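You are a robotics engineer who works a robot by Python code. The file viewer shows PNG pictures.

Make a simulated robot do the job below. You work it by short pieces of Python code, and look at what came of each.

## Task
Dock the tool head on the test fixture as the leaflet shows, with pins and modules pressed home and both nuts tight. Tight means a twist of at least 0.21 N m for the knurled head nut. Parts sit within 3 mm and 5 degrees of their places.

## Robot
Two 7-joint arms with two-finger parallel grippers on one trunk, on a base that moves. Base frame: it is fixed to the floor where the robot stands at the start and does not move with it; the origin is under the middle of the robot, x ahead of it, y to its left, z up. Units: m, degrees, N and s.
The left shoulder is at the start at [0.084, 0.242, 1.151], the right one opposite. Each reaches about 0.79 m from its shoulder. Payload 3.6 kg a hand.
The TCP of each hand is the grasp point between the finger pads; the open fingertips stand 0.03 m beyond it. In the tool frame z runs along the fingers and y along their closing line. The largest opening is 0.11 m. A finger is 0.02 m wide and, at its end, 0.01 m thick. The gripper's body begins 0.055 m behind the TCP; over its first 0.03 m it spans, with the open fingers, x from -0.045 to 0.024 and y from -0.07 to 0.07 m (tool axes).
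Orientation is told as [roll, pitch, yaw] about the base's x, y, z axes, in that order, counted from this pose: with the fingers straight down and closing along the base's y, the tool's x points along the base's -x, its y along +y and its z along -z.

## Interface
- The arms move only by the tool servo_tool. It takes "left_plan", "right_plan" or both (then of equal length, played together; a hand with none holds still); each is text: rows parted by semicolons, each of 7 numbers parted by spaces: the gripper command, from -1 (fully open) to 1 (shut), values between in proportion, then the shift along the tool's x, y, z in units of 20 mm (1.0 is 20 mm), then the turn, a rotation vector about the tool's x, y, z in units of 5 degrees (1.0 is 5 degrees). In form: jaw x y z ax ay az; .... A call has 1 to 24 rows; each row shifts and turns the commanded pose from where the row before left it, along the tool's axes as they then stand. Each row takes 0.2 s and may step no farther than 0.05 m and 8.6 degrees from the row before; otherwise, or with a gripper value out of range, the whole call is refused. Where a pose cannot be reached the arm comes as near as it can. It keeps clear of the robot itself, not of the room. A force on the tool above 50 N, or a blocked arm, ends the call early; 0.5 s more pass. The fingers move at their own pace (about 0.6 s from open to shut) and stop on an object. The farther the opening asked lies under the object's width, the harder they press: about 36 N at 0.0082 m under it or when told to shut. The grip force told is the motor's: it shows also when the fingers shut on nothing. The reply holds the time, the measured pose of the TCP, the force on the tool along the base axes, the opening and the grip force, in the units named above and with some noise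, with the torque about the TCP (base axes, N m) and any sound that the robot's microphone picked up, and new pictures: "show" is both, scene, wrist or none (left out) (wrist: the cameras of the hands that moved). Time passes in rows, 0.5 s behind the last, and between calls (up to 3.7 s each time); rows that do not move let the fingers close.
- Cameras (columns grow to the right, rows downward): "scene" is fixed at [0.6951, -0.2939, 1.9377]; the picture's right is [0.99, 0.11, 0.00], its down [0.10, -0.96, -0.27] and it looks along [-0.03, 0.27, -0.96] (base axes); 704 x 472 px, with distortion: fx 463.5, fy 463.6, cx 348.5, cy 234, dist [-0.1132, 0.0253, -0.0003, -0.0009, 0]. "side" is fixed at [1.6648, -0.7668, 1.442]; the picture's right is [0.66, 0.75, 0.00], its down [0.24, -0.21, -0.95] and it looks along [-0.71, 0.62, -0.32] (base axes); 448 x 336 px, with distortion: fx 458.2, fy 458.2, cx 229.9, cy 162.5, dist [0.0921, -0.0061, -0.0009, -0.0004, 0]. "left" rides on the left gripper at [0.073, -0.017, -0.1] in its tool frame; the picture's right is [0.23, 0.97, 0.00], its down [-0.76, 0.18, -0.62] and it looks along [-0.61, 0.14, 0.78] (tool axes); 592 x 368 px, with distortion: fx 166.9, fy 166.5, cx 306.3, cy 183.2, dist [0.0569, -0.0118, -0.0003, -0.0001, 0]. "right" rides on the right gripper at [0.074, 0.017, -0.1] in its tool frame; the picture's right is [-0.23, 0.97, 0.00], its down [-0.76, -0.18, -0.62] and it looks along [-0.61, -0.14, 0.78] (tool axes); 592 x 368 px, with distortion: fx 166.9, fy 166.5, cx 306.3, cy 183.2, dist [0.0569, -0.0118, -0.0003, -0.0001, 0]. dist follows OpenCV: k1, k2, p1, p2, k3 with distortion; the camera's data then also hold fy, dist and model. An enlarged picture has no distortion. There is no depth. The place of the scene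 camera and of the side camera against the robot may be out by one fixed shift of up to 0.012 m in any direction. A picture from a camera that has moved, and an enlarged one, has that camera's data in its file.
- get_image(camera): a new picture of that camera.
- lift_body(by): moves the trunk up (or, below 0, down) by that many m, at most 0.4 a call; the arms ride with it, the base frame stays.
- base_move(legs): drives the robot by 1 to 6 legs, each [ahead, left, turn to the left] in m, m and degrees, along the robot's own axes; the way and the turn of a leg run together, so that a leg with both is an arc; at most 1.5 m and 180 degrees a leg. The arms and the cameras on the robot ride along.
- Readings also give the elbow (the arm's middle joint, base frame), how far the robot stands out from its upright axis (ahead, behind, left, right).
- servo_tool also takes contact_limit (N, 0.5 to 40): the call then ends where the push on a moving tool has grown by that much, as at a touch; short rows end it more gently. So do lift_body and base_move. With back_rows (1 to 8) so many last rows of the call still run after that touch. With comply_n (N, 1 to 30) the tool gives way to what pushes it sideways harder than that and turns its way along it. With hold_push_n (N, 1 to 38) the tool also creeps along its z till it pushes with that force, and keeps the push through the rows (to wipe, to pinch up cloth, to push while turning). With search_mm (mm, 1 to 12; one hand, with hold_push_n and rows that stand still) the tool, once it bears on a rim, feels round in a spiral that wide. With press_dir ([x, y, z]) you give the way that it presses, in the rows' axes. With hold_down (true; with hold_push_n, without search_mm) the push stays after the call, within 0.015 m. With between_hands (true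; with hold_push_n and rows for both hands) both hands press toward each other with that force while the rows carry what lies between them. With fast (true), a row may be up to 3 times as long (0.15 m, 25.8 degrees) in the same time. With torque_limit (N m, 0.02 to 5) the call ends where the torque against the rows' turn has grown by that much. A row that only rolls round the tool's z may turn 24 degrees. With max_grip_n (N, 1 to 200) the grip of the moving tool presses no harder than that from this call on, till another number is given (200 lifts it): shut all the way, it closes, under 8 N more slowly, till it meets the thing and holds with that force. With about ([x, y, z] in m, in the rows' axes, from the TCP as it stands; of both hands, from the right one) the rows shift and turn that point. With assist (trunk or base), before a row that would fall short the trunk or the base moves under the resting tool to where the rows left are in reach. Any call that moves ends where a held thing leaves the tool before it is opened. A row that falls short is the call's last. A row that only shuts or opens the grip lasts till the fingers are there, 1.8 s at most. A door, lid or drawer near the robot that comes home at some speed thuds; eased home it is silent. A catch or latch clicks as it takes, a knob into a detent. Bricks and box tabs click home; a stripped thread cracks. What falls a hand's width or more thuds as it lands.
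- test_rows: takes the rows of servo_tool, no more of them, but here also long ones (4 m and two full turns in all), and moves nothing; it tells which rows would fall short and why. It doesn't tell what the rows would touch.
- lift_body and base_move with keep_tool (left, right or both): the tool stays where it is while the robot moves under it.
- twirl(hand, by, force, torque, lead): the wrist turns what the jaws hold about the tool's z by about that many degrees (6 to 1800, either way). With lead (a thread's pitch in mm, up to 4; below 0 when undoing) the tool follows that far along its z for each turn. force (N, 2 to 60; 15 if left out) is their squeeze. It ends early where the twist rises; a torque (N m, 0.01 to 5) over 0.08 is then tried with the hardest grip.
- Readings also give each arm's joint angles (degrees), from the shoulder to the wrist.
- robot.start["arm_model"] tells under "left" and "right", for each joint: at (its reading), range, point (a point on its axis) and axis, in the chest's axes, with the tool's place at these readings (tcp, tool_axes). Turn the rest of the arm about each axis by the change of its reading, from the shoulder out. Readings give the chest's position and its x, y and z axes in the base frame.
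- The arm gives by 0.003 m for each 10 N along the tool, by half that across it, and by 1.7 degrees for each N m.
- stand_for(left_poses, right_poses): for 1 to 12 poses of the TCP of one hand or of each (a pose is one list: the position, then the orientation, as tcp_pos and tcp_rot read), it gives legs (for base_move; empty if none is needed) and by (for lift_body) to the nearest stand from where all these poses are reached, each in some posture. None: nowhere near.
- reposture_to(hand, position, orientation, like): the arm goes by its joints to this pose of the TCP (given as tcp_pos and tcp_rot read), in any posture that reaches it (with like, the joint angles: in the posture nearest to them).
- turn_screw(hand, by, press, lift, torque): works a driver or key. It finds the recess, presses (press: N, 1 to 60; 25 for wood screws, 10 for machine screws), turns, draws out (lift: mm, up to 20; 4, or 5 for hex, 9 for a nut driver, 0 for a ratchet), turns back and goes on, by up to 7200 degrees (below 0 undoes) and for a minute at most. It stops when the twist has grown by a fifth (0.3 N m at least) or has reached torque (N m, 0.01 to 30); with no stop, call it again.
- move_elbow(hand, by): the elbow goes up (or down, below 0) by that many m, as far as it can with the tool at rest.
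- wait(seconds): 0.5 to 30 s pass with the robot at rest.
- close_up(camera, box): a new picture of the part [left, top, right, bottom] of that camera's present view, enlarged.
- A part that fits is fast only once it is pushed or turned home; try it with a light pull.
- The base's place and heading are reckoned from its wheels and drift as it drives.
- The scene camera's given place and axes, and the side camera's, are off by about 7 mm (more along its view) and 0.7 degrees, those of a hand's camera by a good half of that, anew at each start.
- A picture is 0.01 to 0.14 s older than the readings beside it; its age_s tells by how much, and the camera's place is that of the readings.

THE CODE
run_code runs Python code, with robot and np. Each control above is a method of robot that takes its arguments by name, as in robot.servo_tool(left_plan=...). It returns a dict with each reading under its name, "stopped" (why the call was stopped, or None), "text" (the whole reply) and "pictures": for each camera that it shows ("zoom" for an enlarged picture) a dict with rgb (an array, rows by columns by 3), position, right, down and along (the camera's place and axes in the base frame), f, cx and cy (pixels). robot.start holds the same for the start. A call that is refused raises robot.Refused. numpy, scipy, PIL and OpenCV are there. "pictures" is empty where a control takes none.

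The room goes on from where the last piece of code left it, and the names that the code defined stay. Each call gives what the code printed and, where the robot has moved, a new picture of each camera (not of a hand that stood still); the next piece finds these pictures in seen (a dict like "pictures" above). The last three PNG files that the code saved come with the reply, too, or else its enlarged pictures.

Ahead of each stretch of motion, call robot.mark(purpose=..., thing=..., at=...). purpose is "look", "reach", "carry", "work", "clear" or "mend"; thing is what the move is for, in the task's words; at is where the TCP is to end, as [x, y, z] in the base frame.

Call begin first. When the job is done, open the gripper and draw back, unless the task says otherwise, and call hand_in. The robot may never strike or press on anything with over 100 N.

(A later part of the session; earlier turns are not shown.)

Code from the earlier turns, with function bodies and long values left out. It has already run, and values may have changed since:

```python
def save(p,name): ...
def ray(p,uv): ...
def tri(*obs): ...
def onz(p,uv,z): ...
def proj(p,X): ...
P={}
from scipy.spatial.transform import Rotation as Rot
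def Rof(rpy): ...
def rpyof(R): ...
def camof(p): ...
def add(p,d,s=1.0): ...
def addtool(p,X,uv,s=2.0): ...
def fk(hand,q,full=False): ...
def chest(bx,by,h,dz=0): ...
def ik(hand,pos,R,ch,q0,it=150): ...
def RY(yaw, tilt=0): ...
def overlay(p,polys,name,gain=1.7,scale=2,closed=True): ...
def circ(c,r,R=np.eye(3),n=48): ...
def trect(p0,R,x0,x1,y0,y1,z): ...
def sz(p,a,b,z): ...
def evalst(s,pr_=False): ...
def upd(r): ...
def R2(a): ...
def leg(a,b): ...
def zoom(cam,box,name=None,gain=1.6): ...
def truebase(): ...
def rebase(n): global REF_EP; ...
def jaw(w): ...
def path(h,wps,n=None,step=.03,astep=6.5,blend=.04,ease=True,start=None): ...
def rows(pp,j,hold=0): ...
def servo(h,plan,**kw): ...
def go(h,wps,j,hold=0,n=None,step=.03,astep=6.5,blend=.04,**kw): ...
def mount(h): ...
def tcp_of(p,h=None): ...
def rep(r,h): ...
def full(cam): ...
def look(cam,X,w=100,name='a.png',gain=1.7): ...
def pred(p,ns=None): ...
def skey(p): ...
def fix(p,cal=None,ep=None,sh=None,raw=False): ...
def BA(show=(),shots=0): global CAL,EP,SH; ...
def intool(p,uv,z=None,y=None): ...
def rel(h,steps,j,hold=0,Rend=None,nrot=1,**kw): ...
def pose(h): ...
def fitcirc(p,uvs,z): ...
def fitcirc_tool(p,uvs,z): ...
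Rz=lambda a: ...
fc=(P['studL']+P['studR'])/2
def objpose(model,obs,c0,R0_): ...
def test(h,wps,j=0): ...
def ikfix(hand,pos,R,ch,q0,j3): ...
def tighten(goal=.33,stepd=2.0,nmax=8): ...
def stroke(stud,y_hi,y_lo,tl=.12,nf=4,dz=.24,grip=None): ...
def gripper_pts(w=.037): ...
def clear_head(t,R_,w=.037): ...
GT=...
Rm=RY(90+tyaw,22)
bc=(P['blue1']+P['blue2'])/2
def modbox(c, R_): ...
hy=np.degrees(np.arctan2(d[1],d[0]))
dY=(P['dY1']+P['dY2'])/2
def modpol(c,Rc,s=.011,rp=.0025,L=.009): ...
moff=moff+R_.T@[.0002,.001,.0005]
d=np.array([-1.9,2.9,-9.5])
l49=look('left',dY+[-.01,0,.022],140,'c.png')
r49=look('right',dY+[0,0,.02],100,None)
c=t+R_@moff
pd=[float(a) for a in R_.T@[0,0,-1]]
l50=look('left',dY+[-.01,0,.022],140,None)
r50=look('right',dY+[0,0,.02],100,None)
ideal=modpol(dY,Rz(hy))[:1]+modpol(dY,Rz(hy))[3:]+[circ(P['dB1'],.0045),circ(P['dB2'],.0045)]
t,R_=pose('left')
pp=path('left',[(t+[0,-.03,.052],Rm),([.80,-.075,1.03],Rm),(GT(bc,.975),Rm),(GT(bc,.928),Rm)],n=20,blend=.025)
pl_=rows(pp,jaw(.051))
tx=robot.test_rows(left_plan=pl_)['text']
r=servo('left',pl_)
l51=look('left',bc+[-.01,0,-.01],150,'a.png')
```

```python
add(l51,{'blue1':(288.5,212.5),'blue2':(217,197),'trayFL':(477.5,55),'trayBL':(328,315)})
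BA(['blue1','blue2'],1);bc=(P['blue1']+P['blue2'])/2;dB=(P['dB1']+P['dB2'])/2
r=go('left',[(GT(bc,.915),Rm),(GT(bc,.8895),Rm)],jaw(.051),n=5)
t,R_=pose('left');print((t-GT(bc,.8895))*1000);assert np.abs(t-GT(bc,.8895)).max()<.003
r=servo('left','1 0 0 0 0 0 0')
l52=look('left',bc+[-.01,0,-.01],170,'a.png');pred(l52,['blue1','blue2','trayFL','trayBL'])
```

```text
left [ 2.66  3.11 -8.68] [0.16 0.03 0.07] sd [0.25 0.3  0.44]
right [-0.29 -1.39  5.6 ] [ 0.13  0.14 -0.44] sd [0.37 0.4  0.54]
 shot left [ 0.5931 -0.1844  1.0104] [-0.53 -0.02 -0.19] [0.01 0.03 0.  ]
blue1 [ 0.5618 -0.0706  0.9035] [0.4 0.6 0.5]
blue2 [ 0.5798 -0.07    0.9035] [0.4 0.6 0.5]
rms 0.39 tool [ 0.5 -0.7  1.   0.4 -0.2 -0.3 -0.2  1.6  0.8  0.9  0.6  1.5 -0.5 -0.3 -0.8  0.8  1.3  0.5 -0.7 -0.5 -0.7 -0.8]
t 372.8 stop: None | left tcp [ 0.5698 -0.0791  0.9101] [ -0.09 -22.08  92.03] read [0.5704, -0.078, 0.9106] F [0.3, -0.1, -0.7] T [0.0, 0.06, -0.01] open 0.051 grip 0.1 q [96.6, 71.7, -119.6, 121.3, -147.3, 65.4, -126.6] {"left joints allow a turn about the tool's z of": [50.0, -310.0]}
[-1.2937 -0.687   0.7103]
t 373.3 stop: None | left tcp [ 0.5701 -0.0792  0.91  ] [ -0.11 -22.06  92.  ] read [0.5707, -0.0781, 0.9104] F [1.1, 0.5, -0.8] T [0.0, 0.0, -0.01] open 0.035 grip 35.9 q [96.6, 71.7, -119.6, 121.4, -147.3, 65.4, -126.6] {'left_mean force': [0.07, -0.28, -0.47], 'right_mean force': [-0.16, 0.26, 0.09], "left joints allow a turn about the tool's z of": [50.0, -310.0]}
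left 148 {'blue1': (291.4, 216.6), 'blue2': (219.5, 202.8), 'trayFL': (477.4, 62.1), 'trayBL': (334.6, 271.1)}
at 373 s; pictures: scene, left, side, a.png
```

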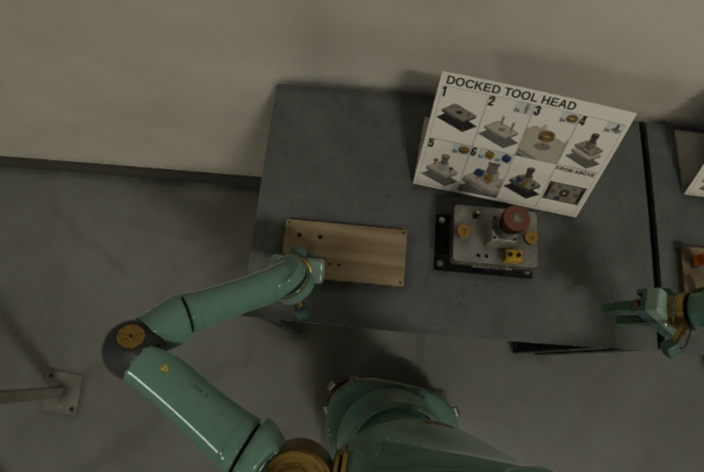

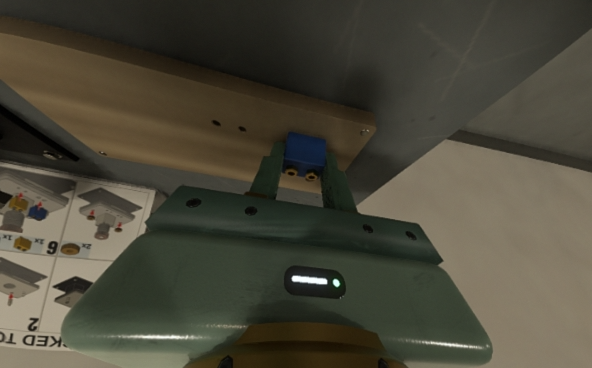

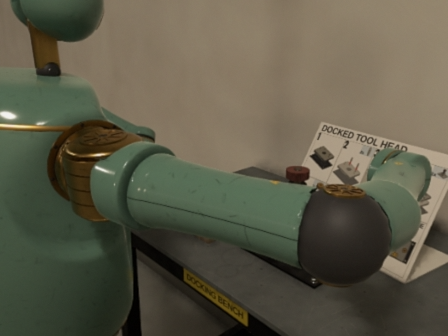

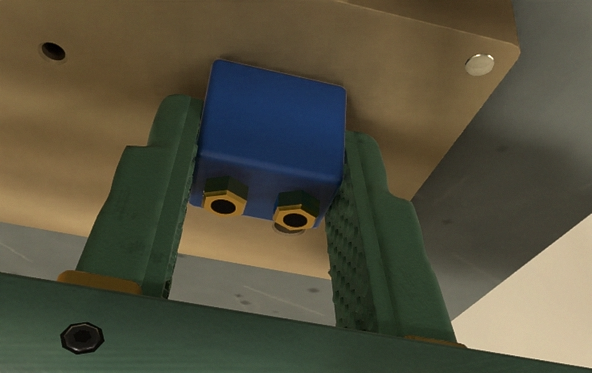

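```python
add(l52,{'blue1':(294.5,220),'blue2':(223,206.5),'trayFL':(480,65)});BA([],1);bc=(P['blue1']+P['blue2'])/2;dB=(P['dB1']+P['dB2'])/2
t,R_=pose('left');ztr=P['trayFL'][2]
moff=R_.T@(np.r_[bc[:2],ztr]-t);print(moff);moff[1]=0;mR=R_.T@Rz(rpyof(R_)[2]-90)
Rp=Rz(hy)@mR.T;tg=dB-Rp@moff
robot.mark(purpose="carry",thing="blue module",at=list(tg))
pp=path('left',[(t+[0,0,.024],None)],n=3)
pp+=path('left',[(t+[.01,0,.07],Rp),([.80,-.07,1.03],Rp),(tg+[-.015,-.025,.04],Rp),(tg+[-.001,-.001,.017],Rp)],n=18,start=pp[-1],blend=.035)[1:]
pl_=rows(pp,1);tx=robot.test_rows(left_plan=pl_)['text'];print(tx);assert 'every' in tx and min(clear_head(*p) for p in pp)>8
r=servo('left',pl_)
l53=look('left',dB+[-.01,0,.022],140,'a.png');pred(l53,['dB1','dB2','studL'])
r53=look('right',dB+[0,0,.02],100,'b.png');pred(r53,['dB1','dB2'])
```

```text
left [ 2.67  3.12 -8.68] [0.16 0.03 0.07] sd [0.25 0.3  0.44]
right [-0.3  -1.39  5.59] [ 0.13  0.14 -0.43] sd [0.37 0.4  0.54]
 shot left [ 0.5907 -0.1842  0.9751] [ 0.65 -0.2  -0.42] [-0.02 -0.01 -0.03]
rms 0.39 tool [ 0.5 -0.7  1.   0.4 -0.2 -0.3 -0.2  1.5  0.8  0.9  0.6  1.5 -0.5 -0.3 -0.8  0.8  1.3  0.5 -0.7 -0.5 -0.7 -0.8]
[ 0.0074 -0.0001  0.0429]
every row is in reach
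t 378.0 stop: None | left tcp [ 0.9622 -0.032   1.0035] [ -0.34 -22.    92.18] read [0.963, -0.0316, 1.0053] F [-0.4, 0.5, -0.1] T [0.02, 0.02, -0.01] open 0.035 grip 35.9 q [101.1, 2.7, -104.5, 86.9, -134.2, 91.3, -112.2] {"left joints allow a turn about the tool's z of": [70.0, -300.0]}
left 149 {'dB1': (300.8, 114.2), 'dB2': (227.1, 97.9), 'studL': (380.2, 293.7)}
right 150 {'dB1': (231.6, 170.9), 'dB2': (185.6, 214.2)}
at 378 s; pictures: scene, left, side, a.png, b.png
```

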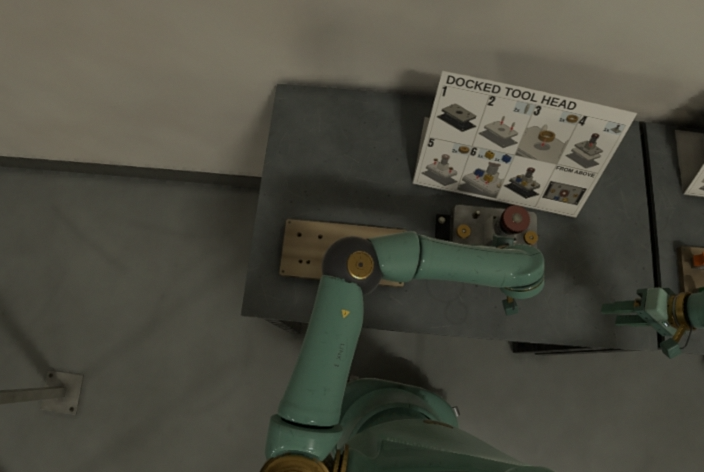

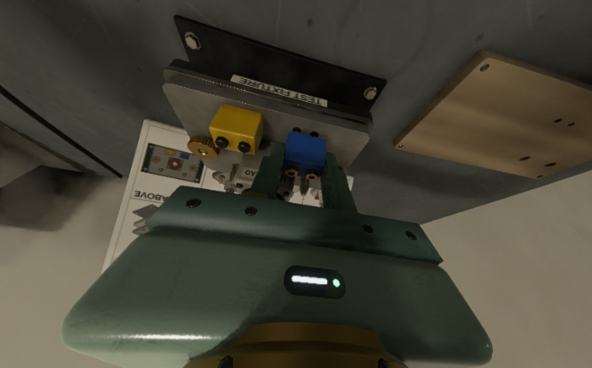

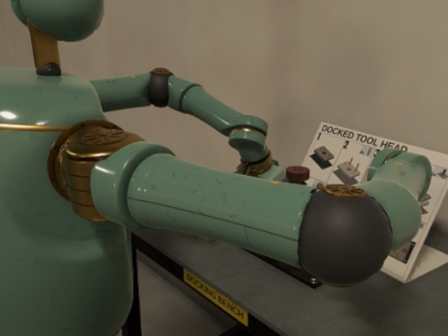

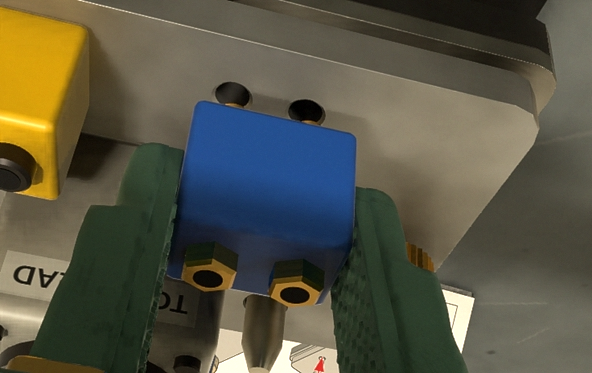

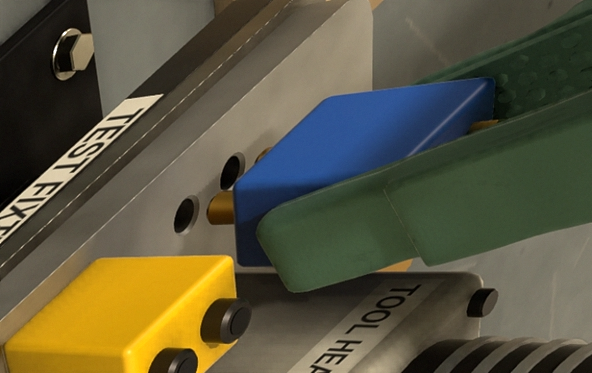

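```python
add(l53,{'dB1':(306.5,112.5),'dB2':(233,95.5)},1.3);add(r53,{'dB1':(233,171.5),'dB2':(187,215)},1.3);BA(['dB1','dB2'],2);dB=(P['dB1']+P['dB2'])/2
t,R_=pose('left');c=t+R_@moff;Rc=R_@mR;print((dB-c)*1000,Rot.from_matrix(Rc).as_euler('xyz',degrees=True))
pol=modpol(c,Rc,s=.009,rp=.0035,L=.009)+[circ(P['dB2'],.0045)]
overlay(l53,pol,'a.png');overlay(r53,pol,'b.png')
```

```text
left [ 2.65  3.11 -8.63] [0.17 0.03 0.07] sd [0.25 0.3  0.43]
right [-0.29 -1.41  5.64] [ 0.14  0.14 -0.44] sd [0.37 0.39 0.53]
 shot left [ 0.9828 -0.1369  1.0688] [0.8  0.45 0.31] [ 0.03 -0.03 -0.03]
 shot right [ 1.253  -0.194   1.1361] [-0.02 -0.16 -0.12] [-0.02 -0.01  0.02]
dB1 [ 0.9552 -0.0234  0.9469] [0.4 0.4 0.4]
dB2 [ 0.9731 -0.0226  0.9469] [0.4 0.4 0.4]
rms 0.39 tool [ 0.4 -0.6  1.   0.4 -0.2 -0.3 -0.2  1.6  0.8  0.9  0.6  1.5 -0.4 -0.3 -0.8  0.9  1.3  0.5 -0.6 -0.5 -0.7 -0.8]
[  1.0781  -0.7586 -14.4321] [-0.0032 -0.2432  2.062 ]
at 378 s; pictures: a.png, b.png
```

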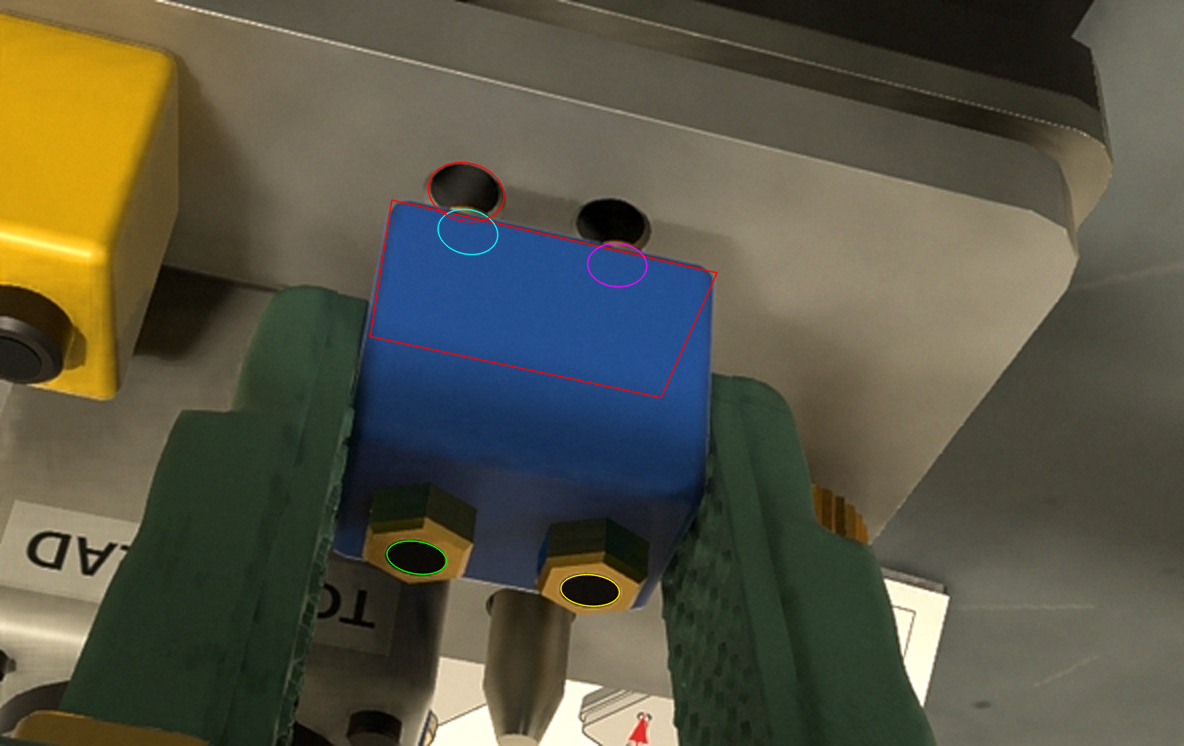

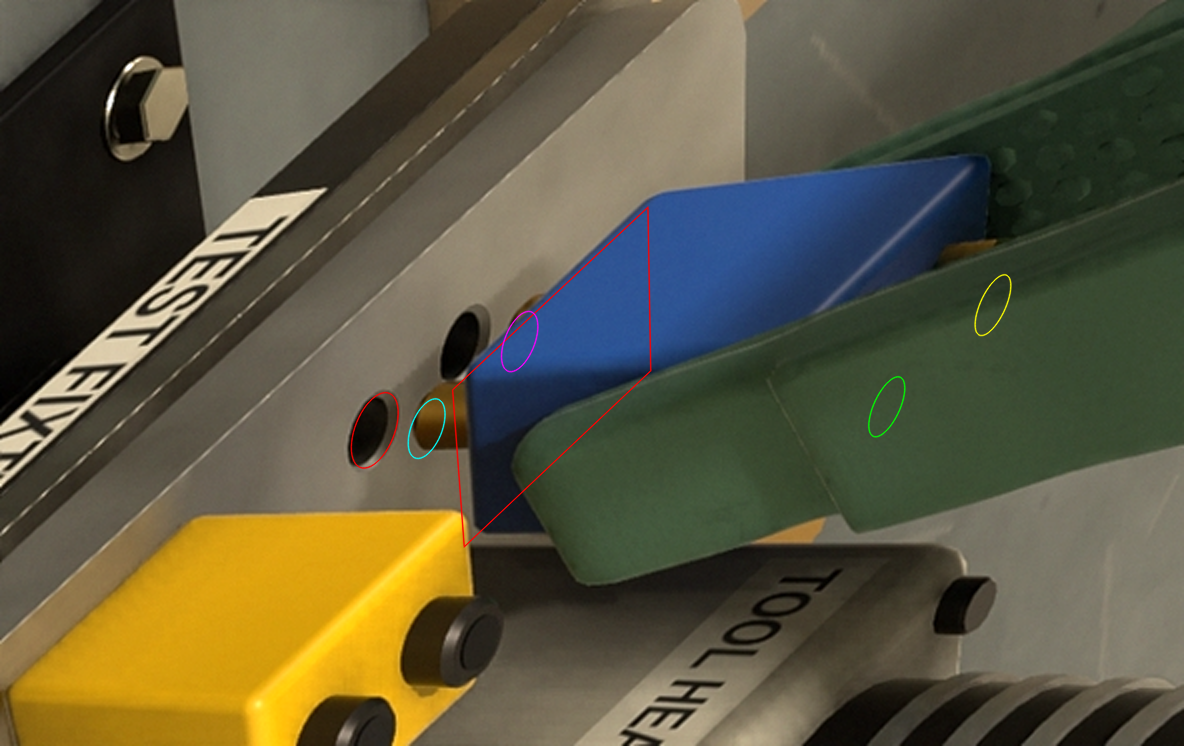

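```python
a=tri((fix(l53),(233.5,114.5)),(fix(r53),(215.5,208.5)));b_=tri((fix(l53),(233,95.5)),(fix(r53),(187,215)));d=(b_[0]-a[0])*1000;print(a,b_,d)
r=rel('left',[[d[0]*.5,d[1]*.4,-2.5],[d[0]*.4,d[1]*.3,-2]],1)
l54=look('left',dB+[-.01,0,.022],140,None);r54=look('right',dB+[0,0,.02],100,None)
t,R_=pose('left');c=t+R_@moff;print((dB-c)*1000)
ideal=modpol(np.r_[dB[:2],c[2]],Rz(hy),s=.009,rp=.0035)+[circ(P['dB2'],.0045)]
overlay(l54,ideal,'a.png');overlay(r54,ideal,'b.png')
```

```text
(array([ 0.9723, -0.0234,  0.9533]), [0.00015398828170125838, 0.0001539882817012739]) (array([ 0.973 , -0.0226,  0.9468]), [8.31582558700058e-05, 8.315825586984043e-05]) [ 0.7862  0.7942 -6.4433]
t 378.6 stop: None | left tcp [ 0.9636 -0.032   1.0007] [ -0.35 -22.06  92.13] read [0.9646, -0.0316, 1.0008] F [0.0, 1.0, -0.5] T [0.0, 0.02, -0.01] open 0.035 grip 36.2 q [100.7, 2.4, -104.7, 86.5, -134.4, 91.1, -112.0] {"left joints allow a turn about the tool's z of": [70.0, -300.0]}
[  0.6817  -0.2802 -11.2969]
at 379 s; pictures: scene, left, side, a.png, b.png
```

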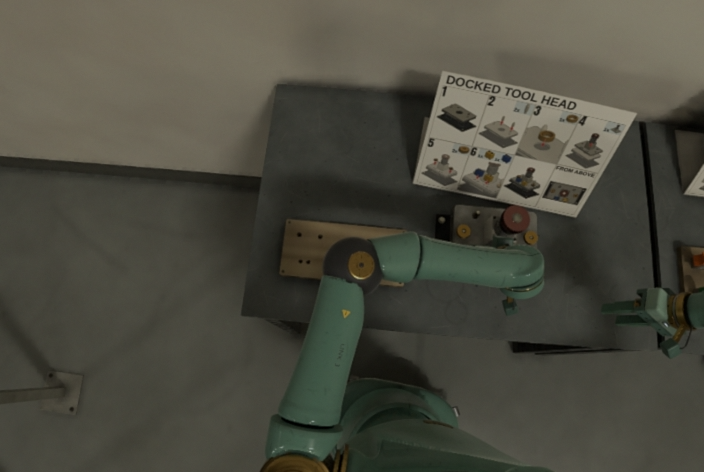

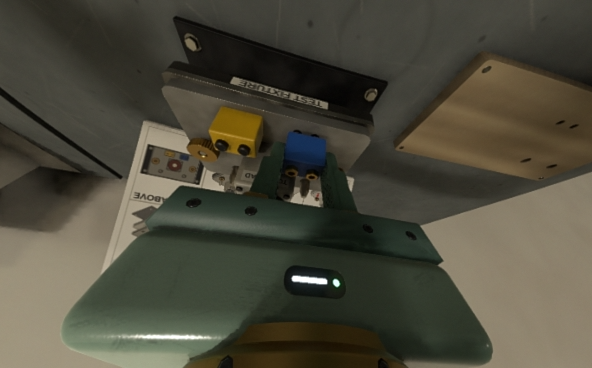

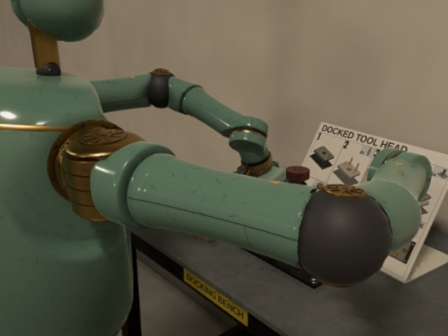

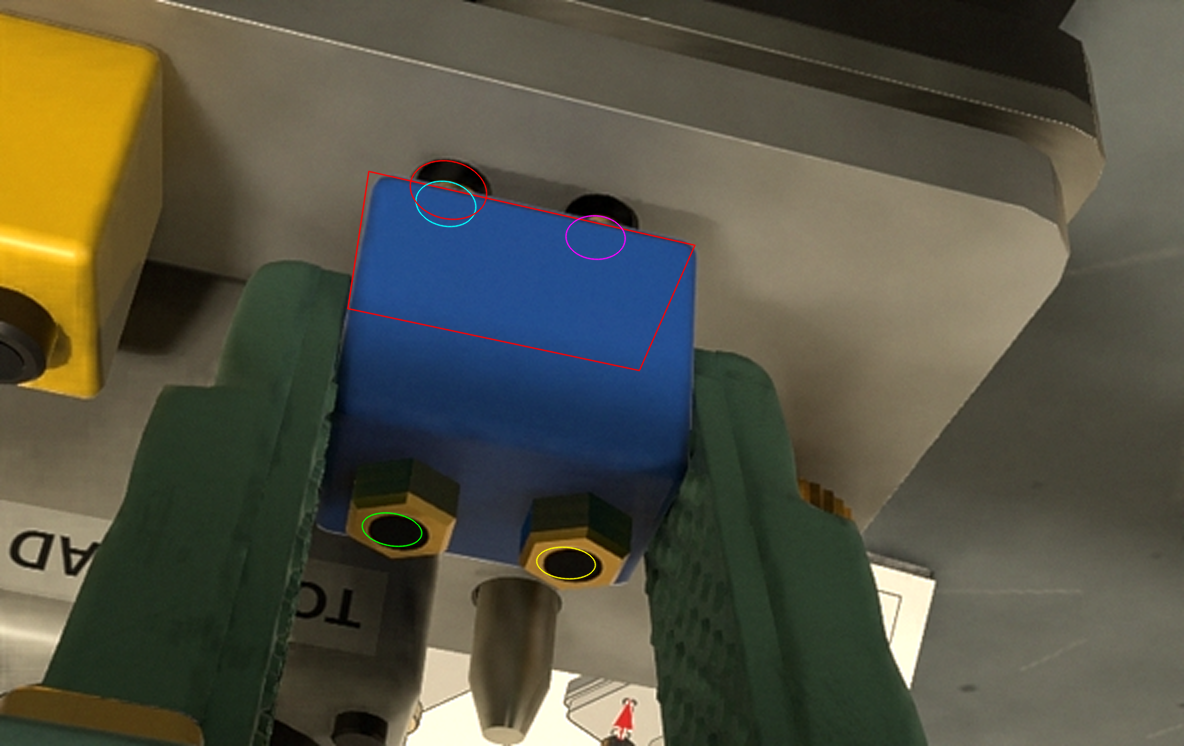

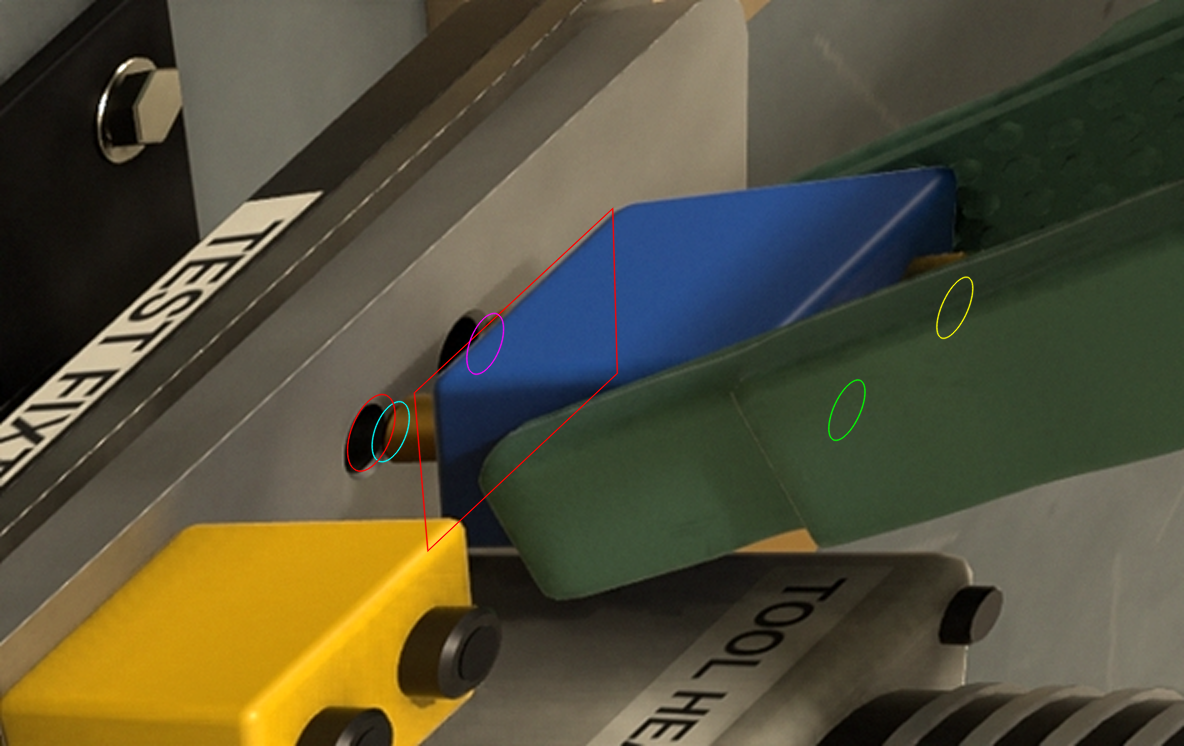

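```python
t,R_=pose('left');robot.mark(purpose="work",thing="blue module",at=[t[0],t[1],.989])
pd=[float(a) for a in R_.T@[0,0,-1]]
r=servo('left','1 0 0 0 0 0 0; 1 0 0 0 0 0 0; 1 0 0 0 0 0 0',hold_push_n=25,search_mm=2.5,press_dir=pd)
if r.get('heard'): r=rel('left',[[0,0,1.5],[0,0,1.4]],1,hold=3)
l55=look('left',dB+[-.01,0,.022],140,None);r55=look('right',dB+[0,0,.02],100,None)
ideal=modpol(dB,Rz(hy))[:1]+modpol(dB,Rz(hy))[3:]+modpol(dY,Rz(hy))[3:]
overlay(l55,ideal,'a.png');overlay(r55,ideal,'b.png')
```

```text
t 382.3 stop: stopped in row 3 (left hand): it sank and bears again, or is held from two sides; the commanded pose is now the measured one | left tcp [ 0.9644 -0.0305  0.9882] [ -0.08 -23.11  92.  ] read [0.9639, -0.0293, 0.99] F [-1.5, -1.4, 0.2] T [-0.11, 0.03, 0.04] open 0.035 grip 36.3 q [99.9, 1.8, -106.2, 86.2, -135.7, 89.9, -110.5] {'left_mean force': [0.09, 1.15, 8.96], 'right_mean force': [0.06, -0.05, -0.02], "left joints allow a turn about the tool's z of": [70.0, -300.0], 'the left tool went since the first touch': [0.0004, -0.0004, -0.0065], 'heard': 'snap', 'stopped in row 3 (left hand)': 'it sank and bears again, or is held from two sides; the commanded pose is now the measured one'}
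t 383.3 stop: None | left tcp [ 0.9644 -0.0315  0.9896] [  0.06 -22.83  91.87] read [0.964, -0.0291, 0.99] F [-2.4, -2.8, -2.4] T [-0.18, 0.06, -0.01] open 0.035 grip 35.9 q [100.0, 1.6, -106.2, 86.0, -135.5, 90.0, -110.7] {'left_mean force': [-2.74, -2.74, -3.01], 'right_mean force': [0.02, -0.14, 0.06], "left joints allow a turn about the tool's z of": [70.0, -300.0]}
at 383 s; pictures: scene, left, side, a.png, b.png
```

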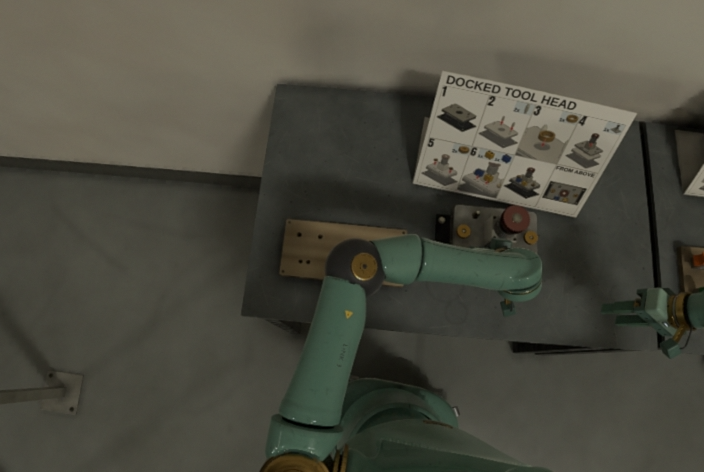

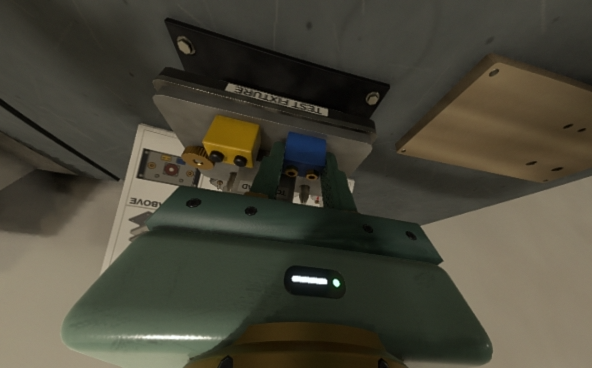

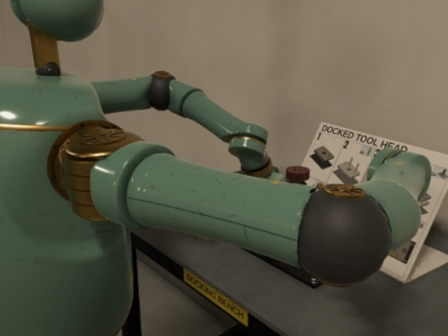

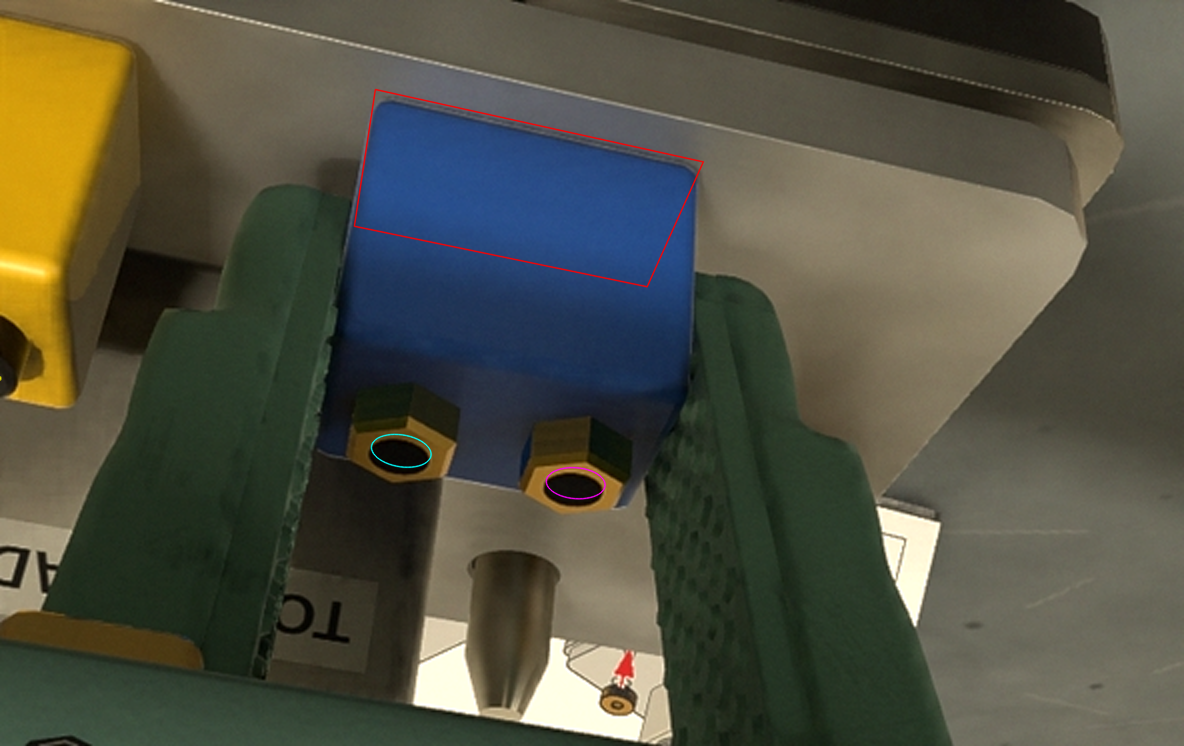

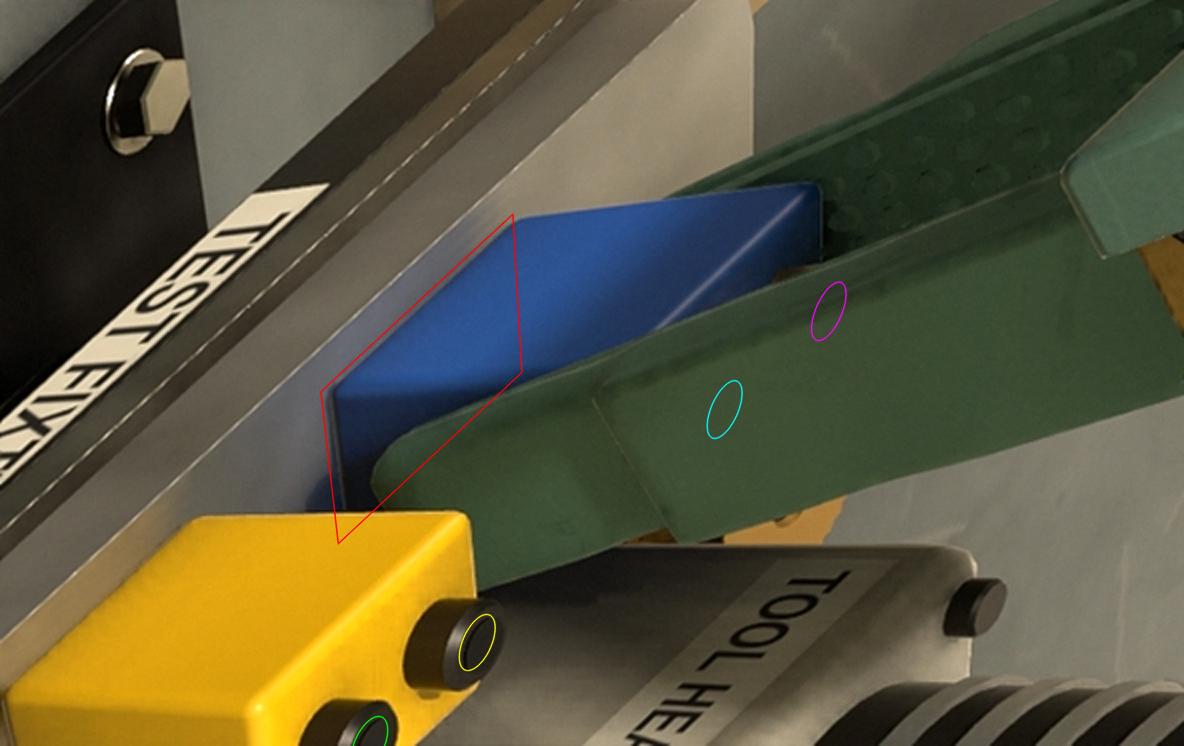

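```python
t,R_=pose('left');end=[.85,-.10,1.11]
robot.mark(purpose="clear",thing="blue module",at=end)
r=servo('left','%.3f 0 0 0 0 0 0'%jaw(.044))
pp=path('left',[(t+[0,-.028,.055],Rm),(end,RY(92,12))],n=11,blend=.02)
pl_=rows(pp,[jaw(.044)]*5+[jaw(w) for w in np.linspace(.055,.11,6)]);tx=robot.test_rows(left_plan=pl_)['text'];print(tx);assert 'every' in tx
r=servo('left',pl_)
c56=look('scene',fc+[0,0,.02],118,'a.png');pred(c56,['studL','studR','pinL'])
r56=look('right',fc+[0,-.02,.04],170,None);l56=look('left',fc+[0,-.02,.04],190,'c.png')
overlay(r56,modpol(dB,Rz(hy))[3:]+modpol(dY,Rz(hy))[3:]+[circ(P['studR'],.003),circ(P['studL'],.003),circ(P['pinR'],.0033)],'b.png')
```

```text
t 384.3 stop: None | left tcp [ 0.965  -0.0305  0.9895] [  0.18 -22.81  91.88] read [0.9649, -0.0305, 0.989] F [1.0, -1.0, 0.5] T [-0.02, -0.02, -0.01] open 0.0438 grip 0.1 q [99.9, 1.6, -106.1, 85.7, -135.3, 90.0, -111.0] {'left_mean force': [-0.42, -1.0, -0.77], 'right_mean force': [0.24, -0.02, 0.03], "left joints allow a turn about the tool's z of": [70.0, -300.0]}
every row is in reach
t 387.0 stop: None | left tcp [ 0.8498 -0.1004  1.1089] [ -0.5  -12.72  91.79] read [0.8496, -0.1003, 1.1096] F [-0.7, 1.2, 0.0] T [0.03, -0.02, 0.0] open 0.1098 grip 0.1 q [114.2, 25.6, -97.1, 113.5, -119.4, 102.1, -118.0] {"left joints allow a turn about the tool's z of": [60.0, -320.0]}
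scene 155 {'studL': (149.9, 215.6), 'studR': (550.8, 253.3), 'pinL': (235.2, 108.5)}
at 387 s; pictures: scene, left, side, a.png, c.png, b.png
```

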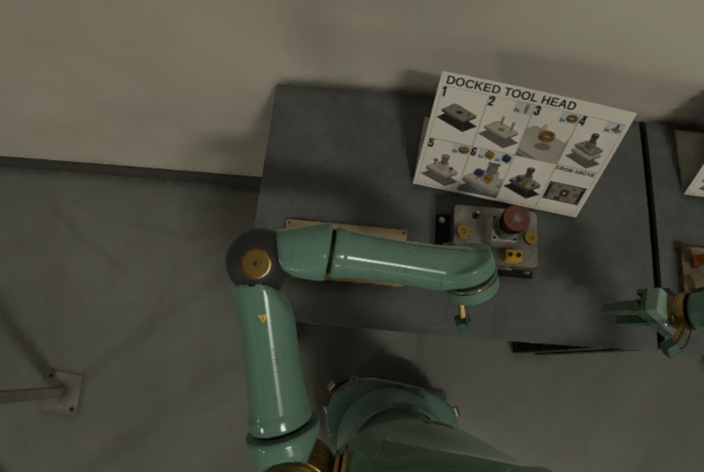

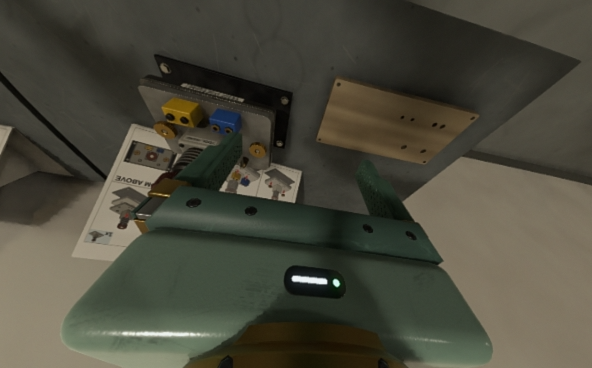

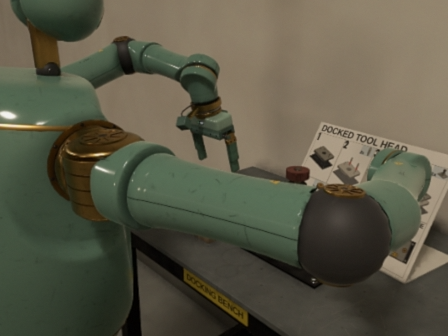

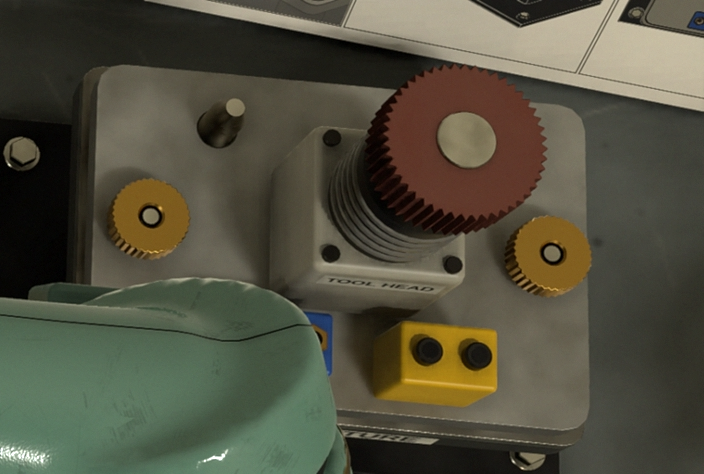

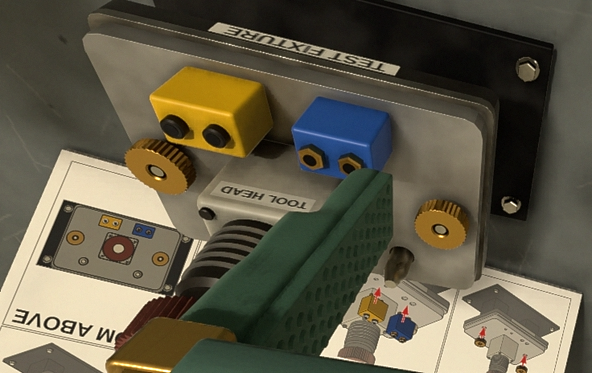

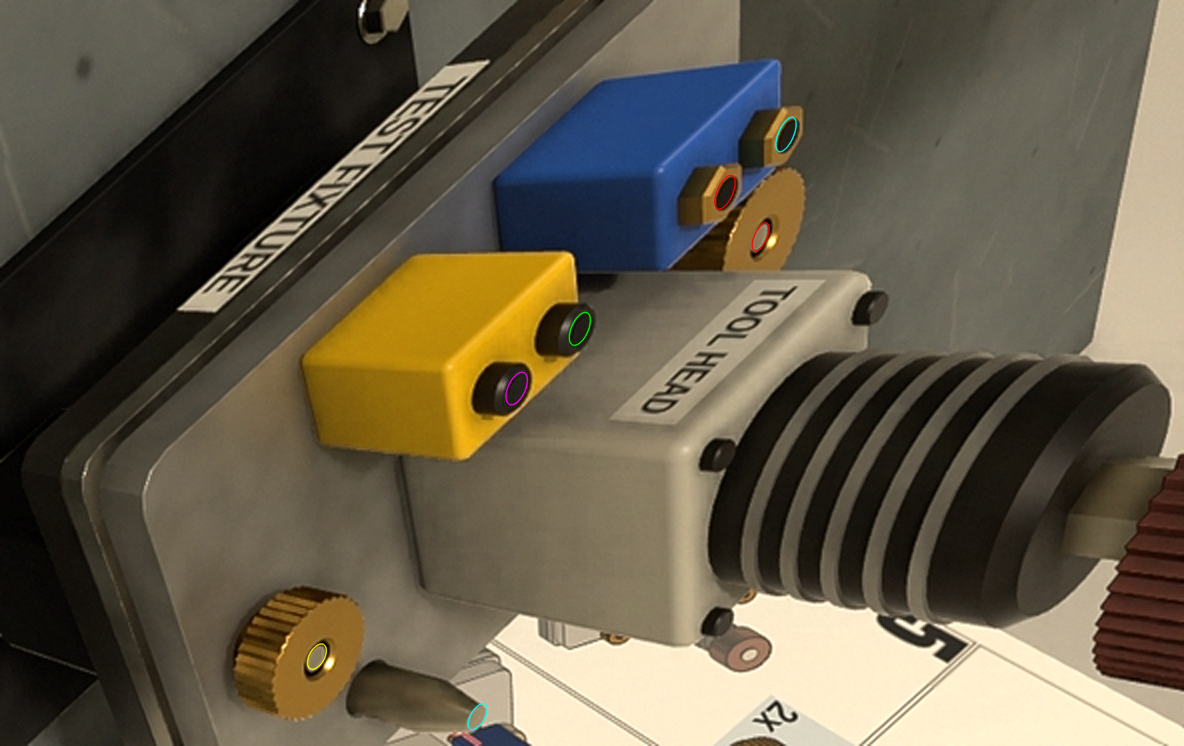

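Request:
hand_in()

```text
Handed in.
```

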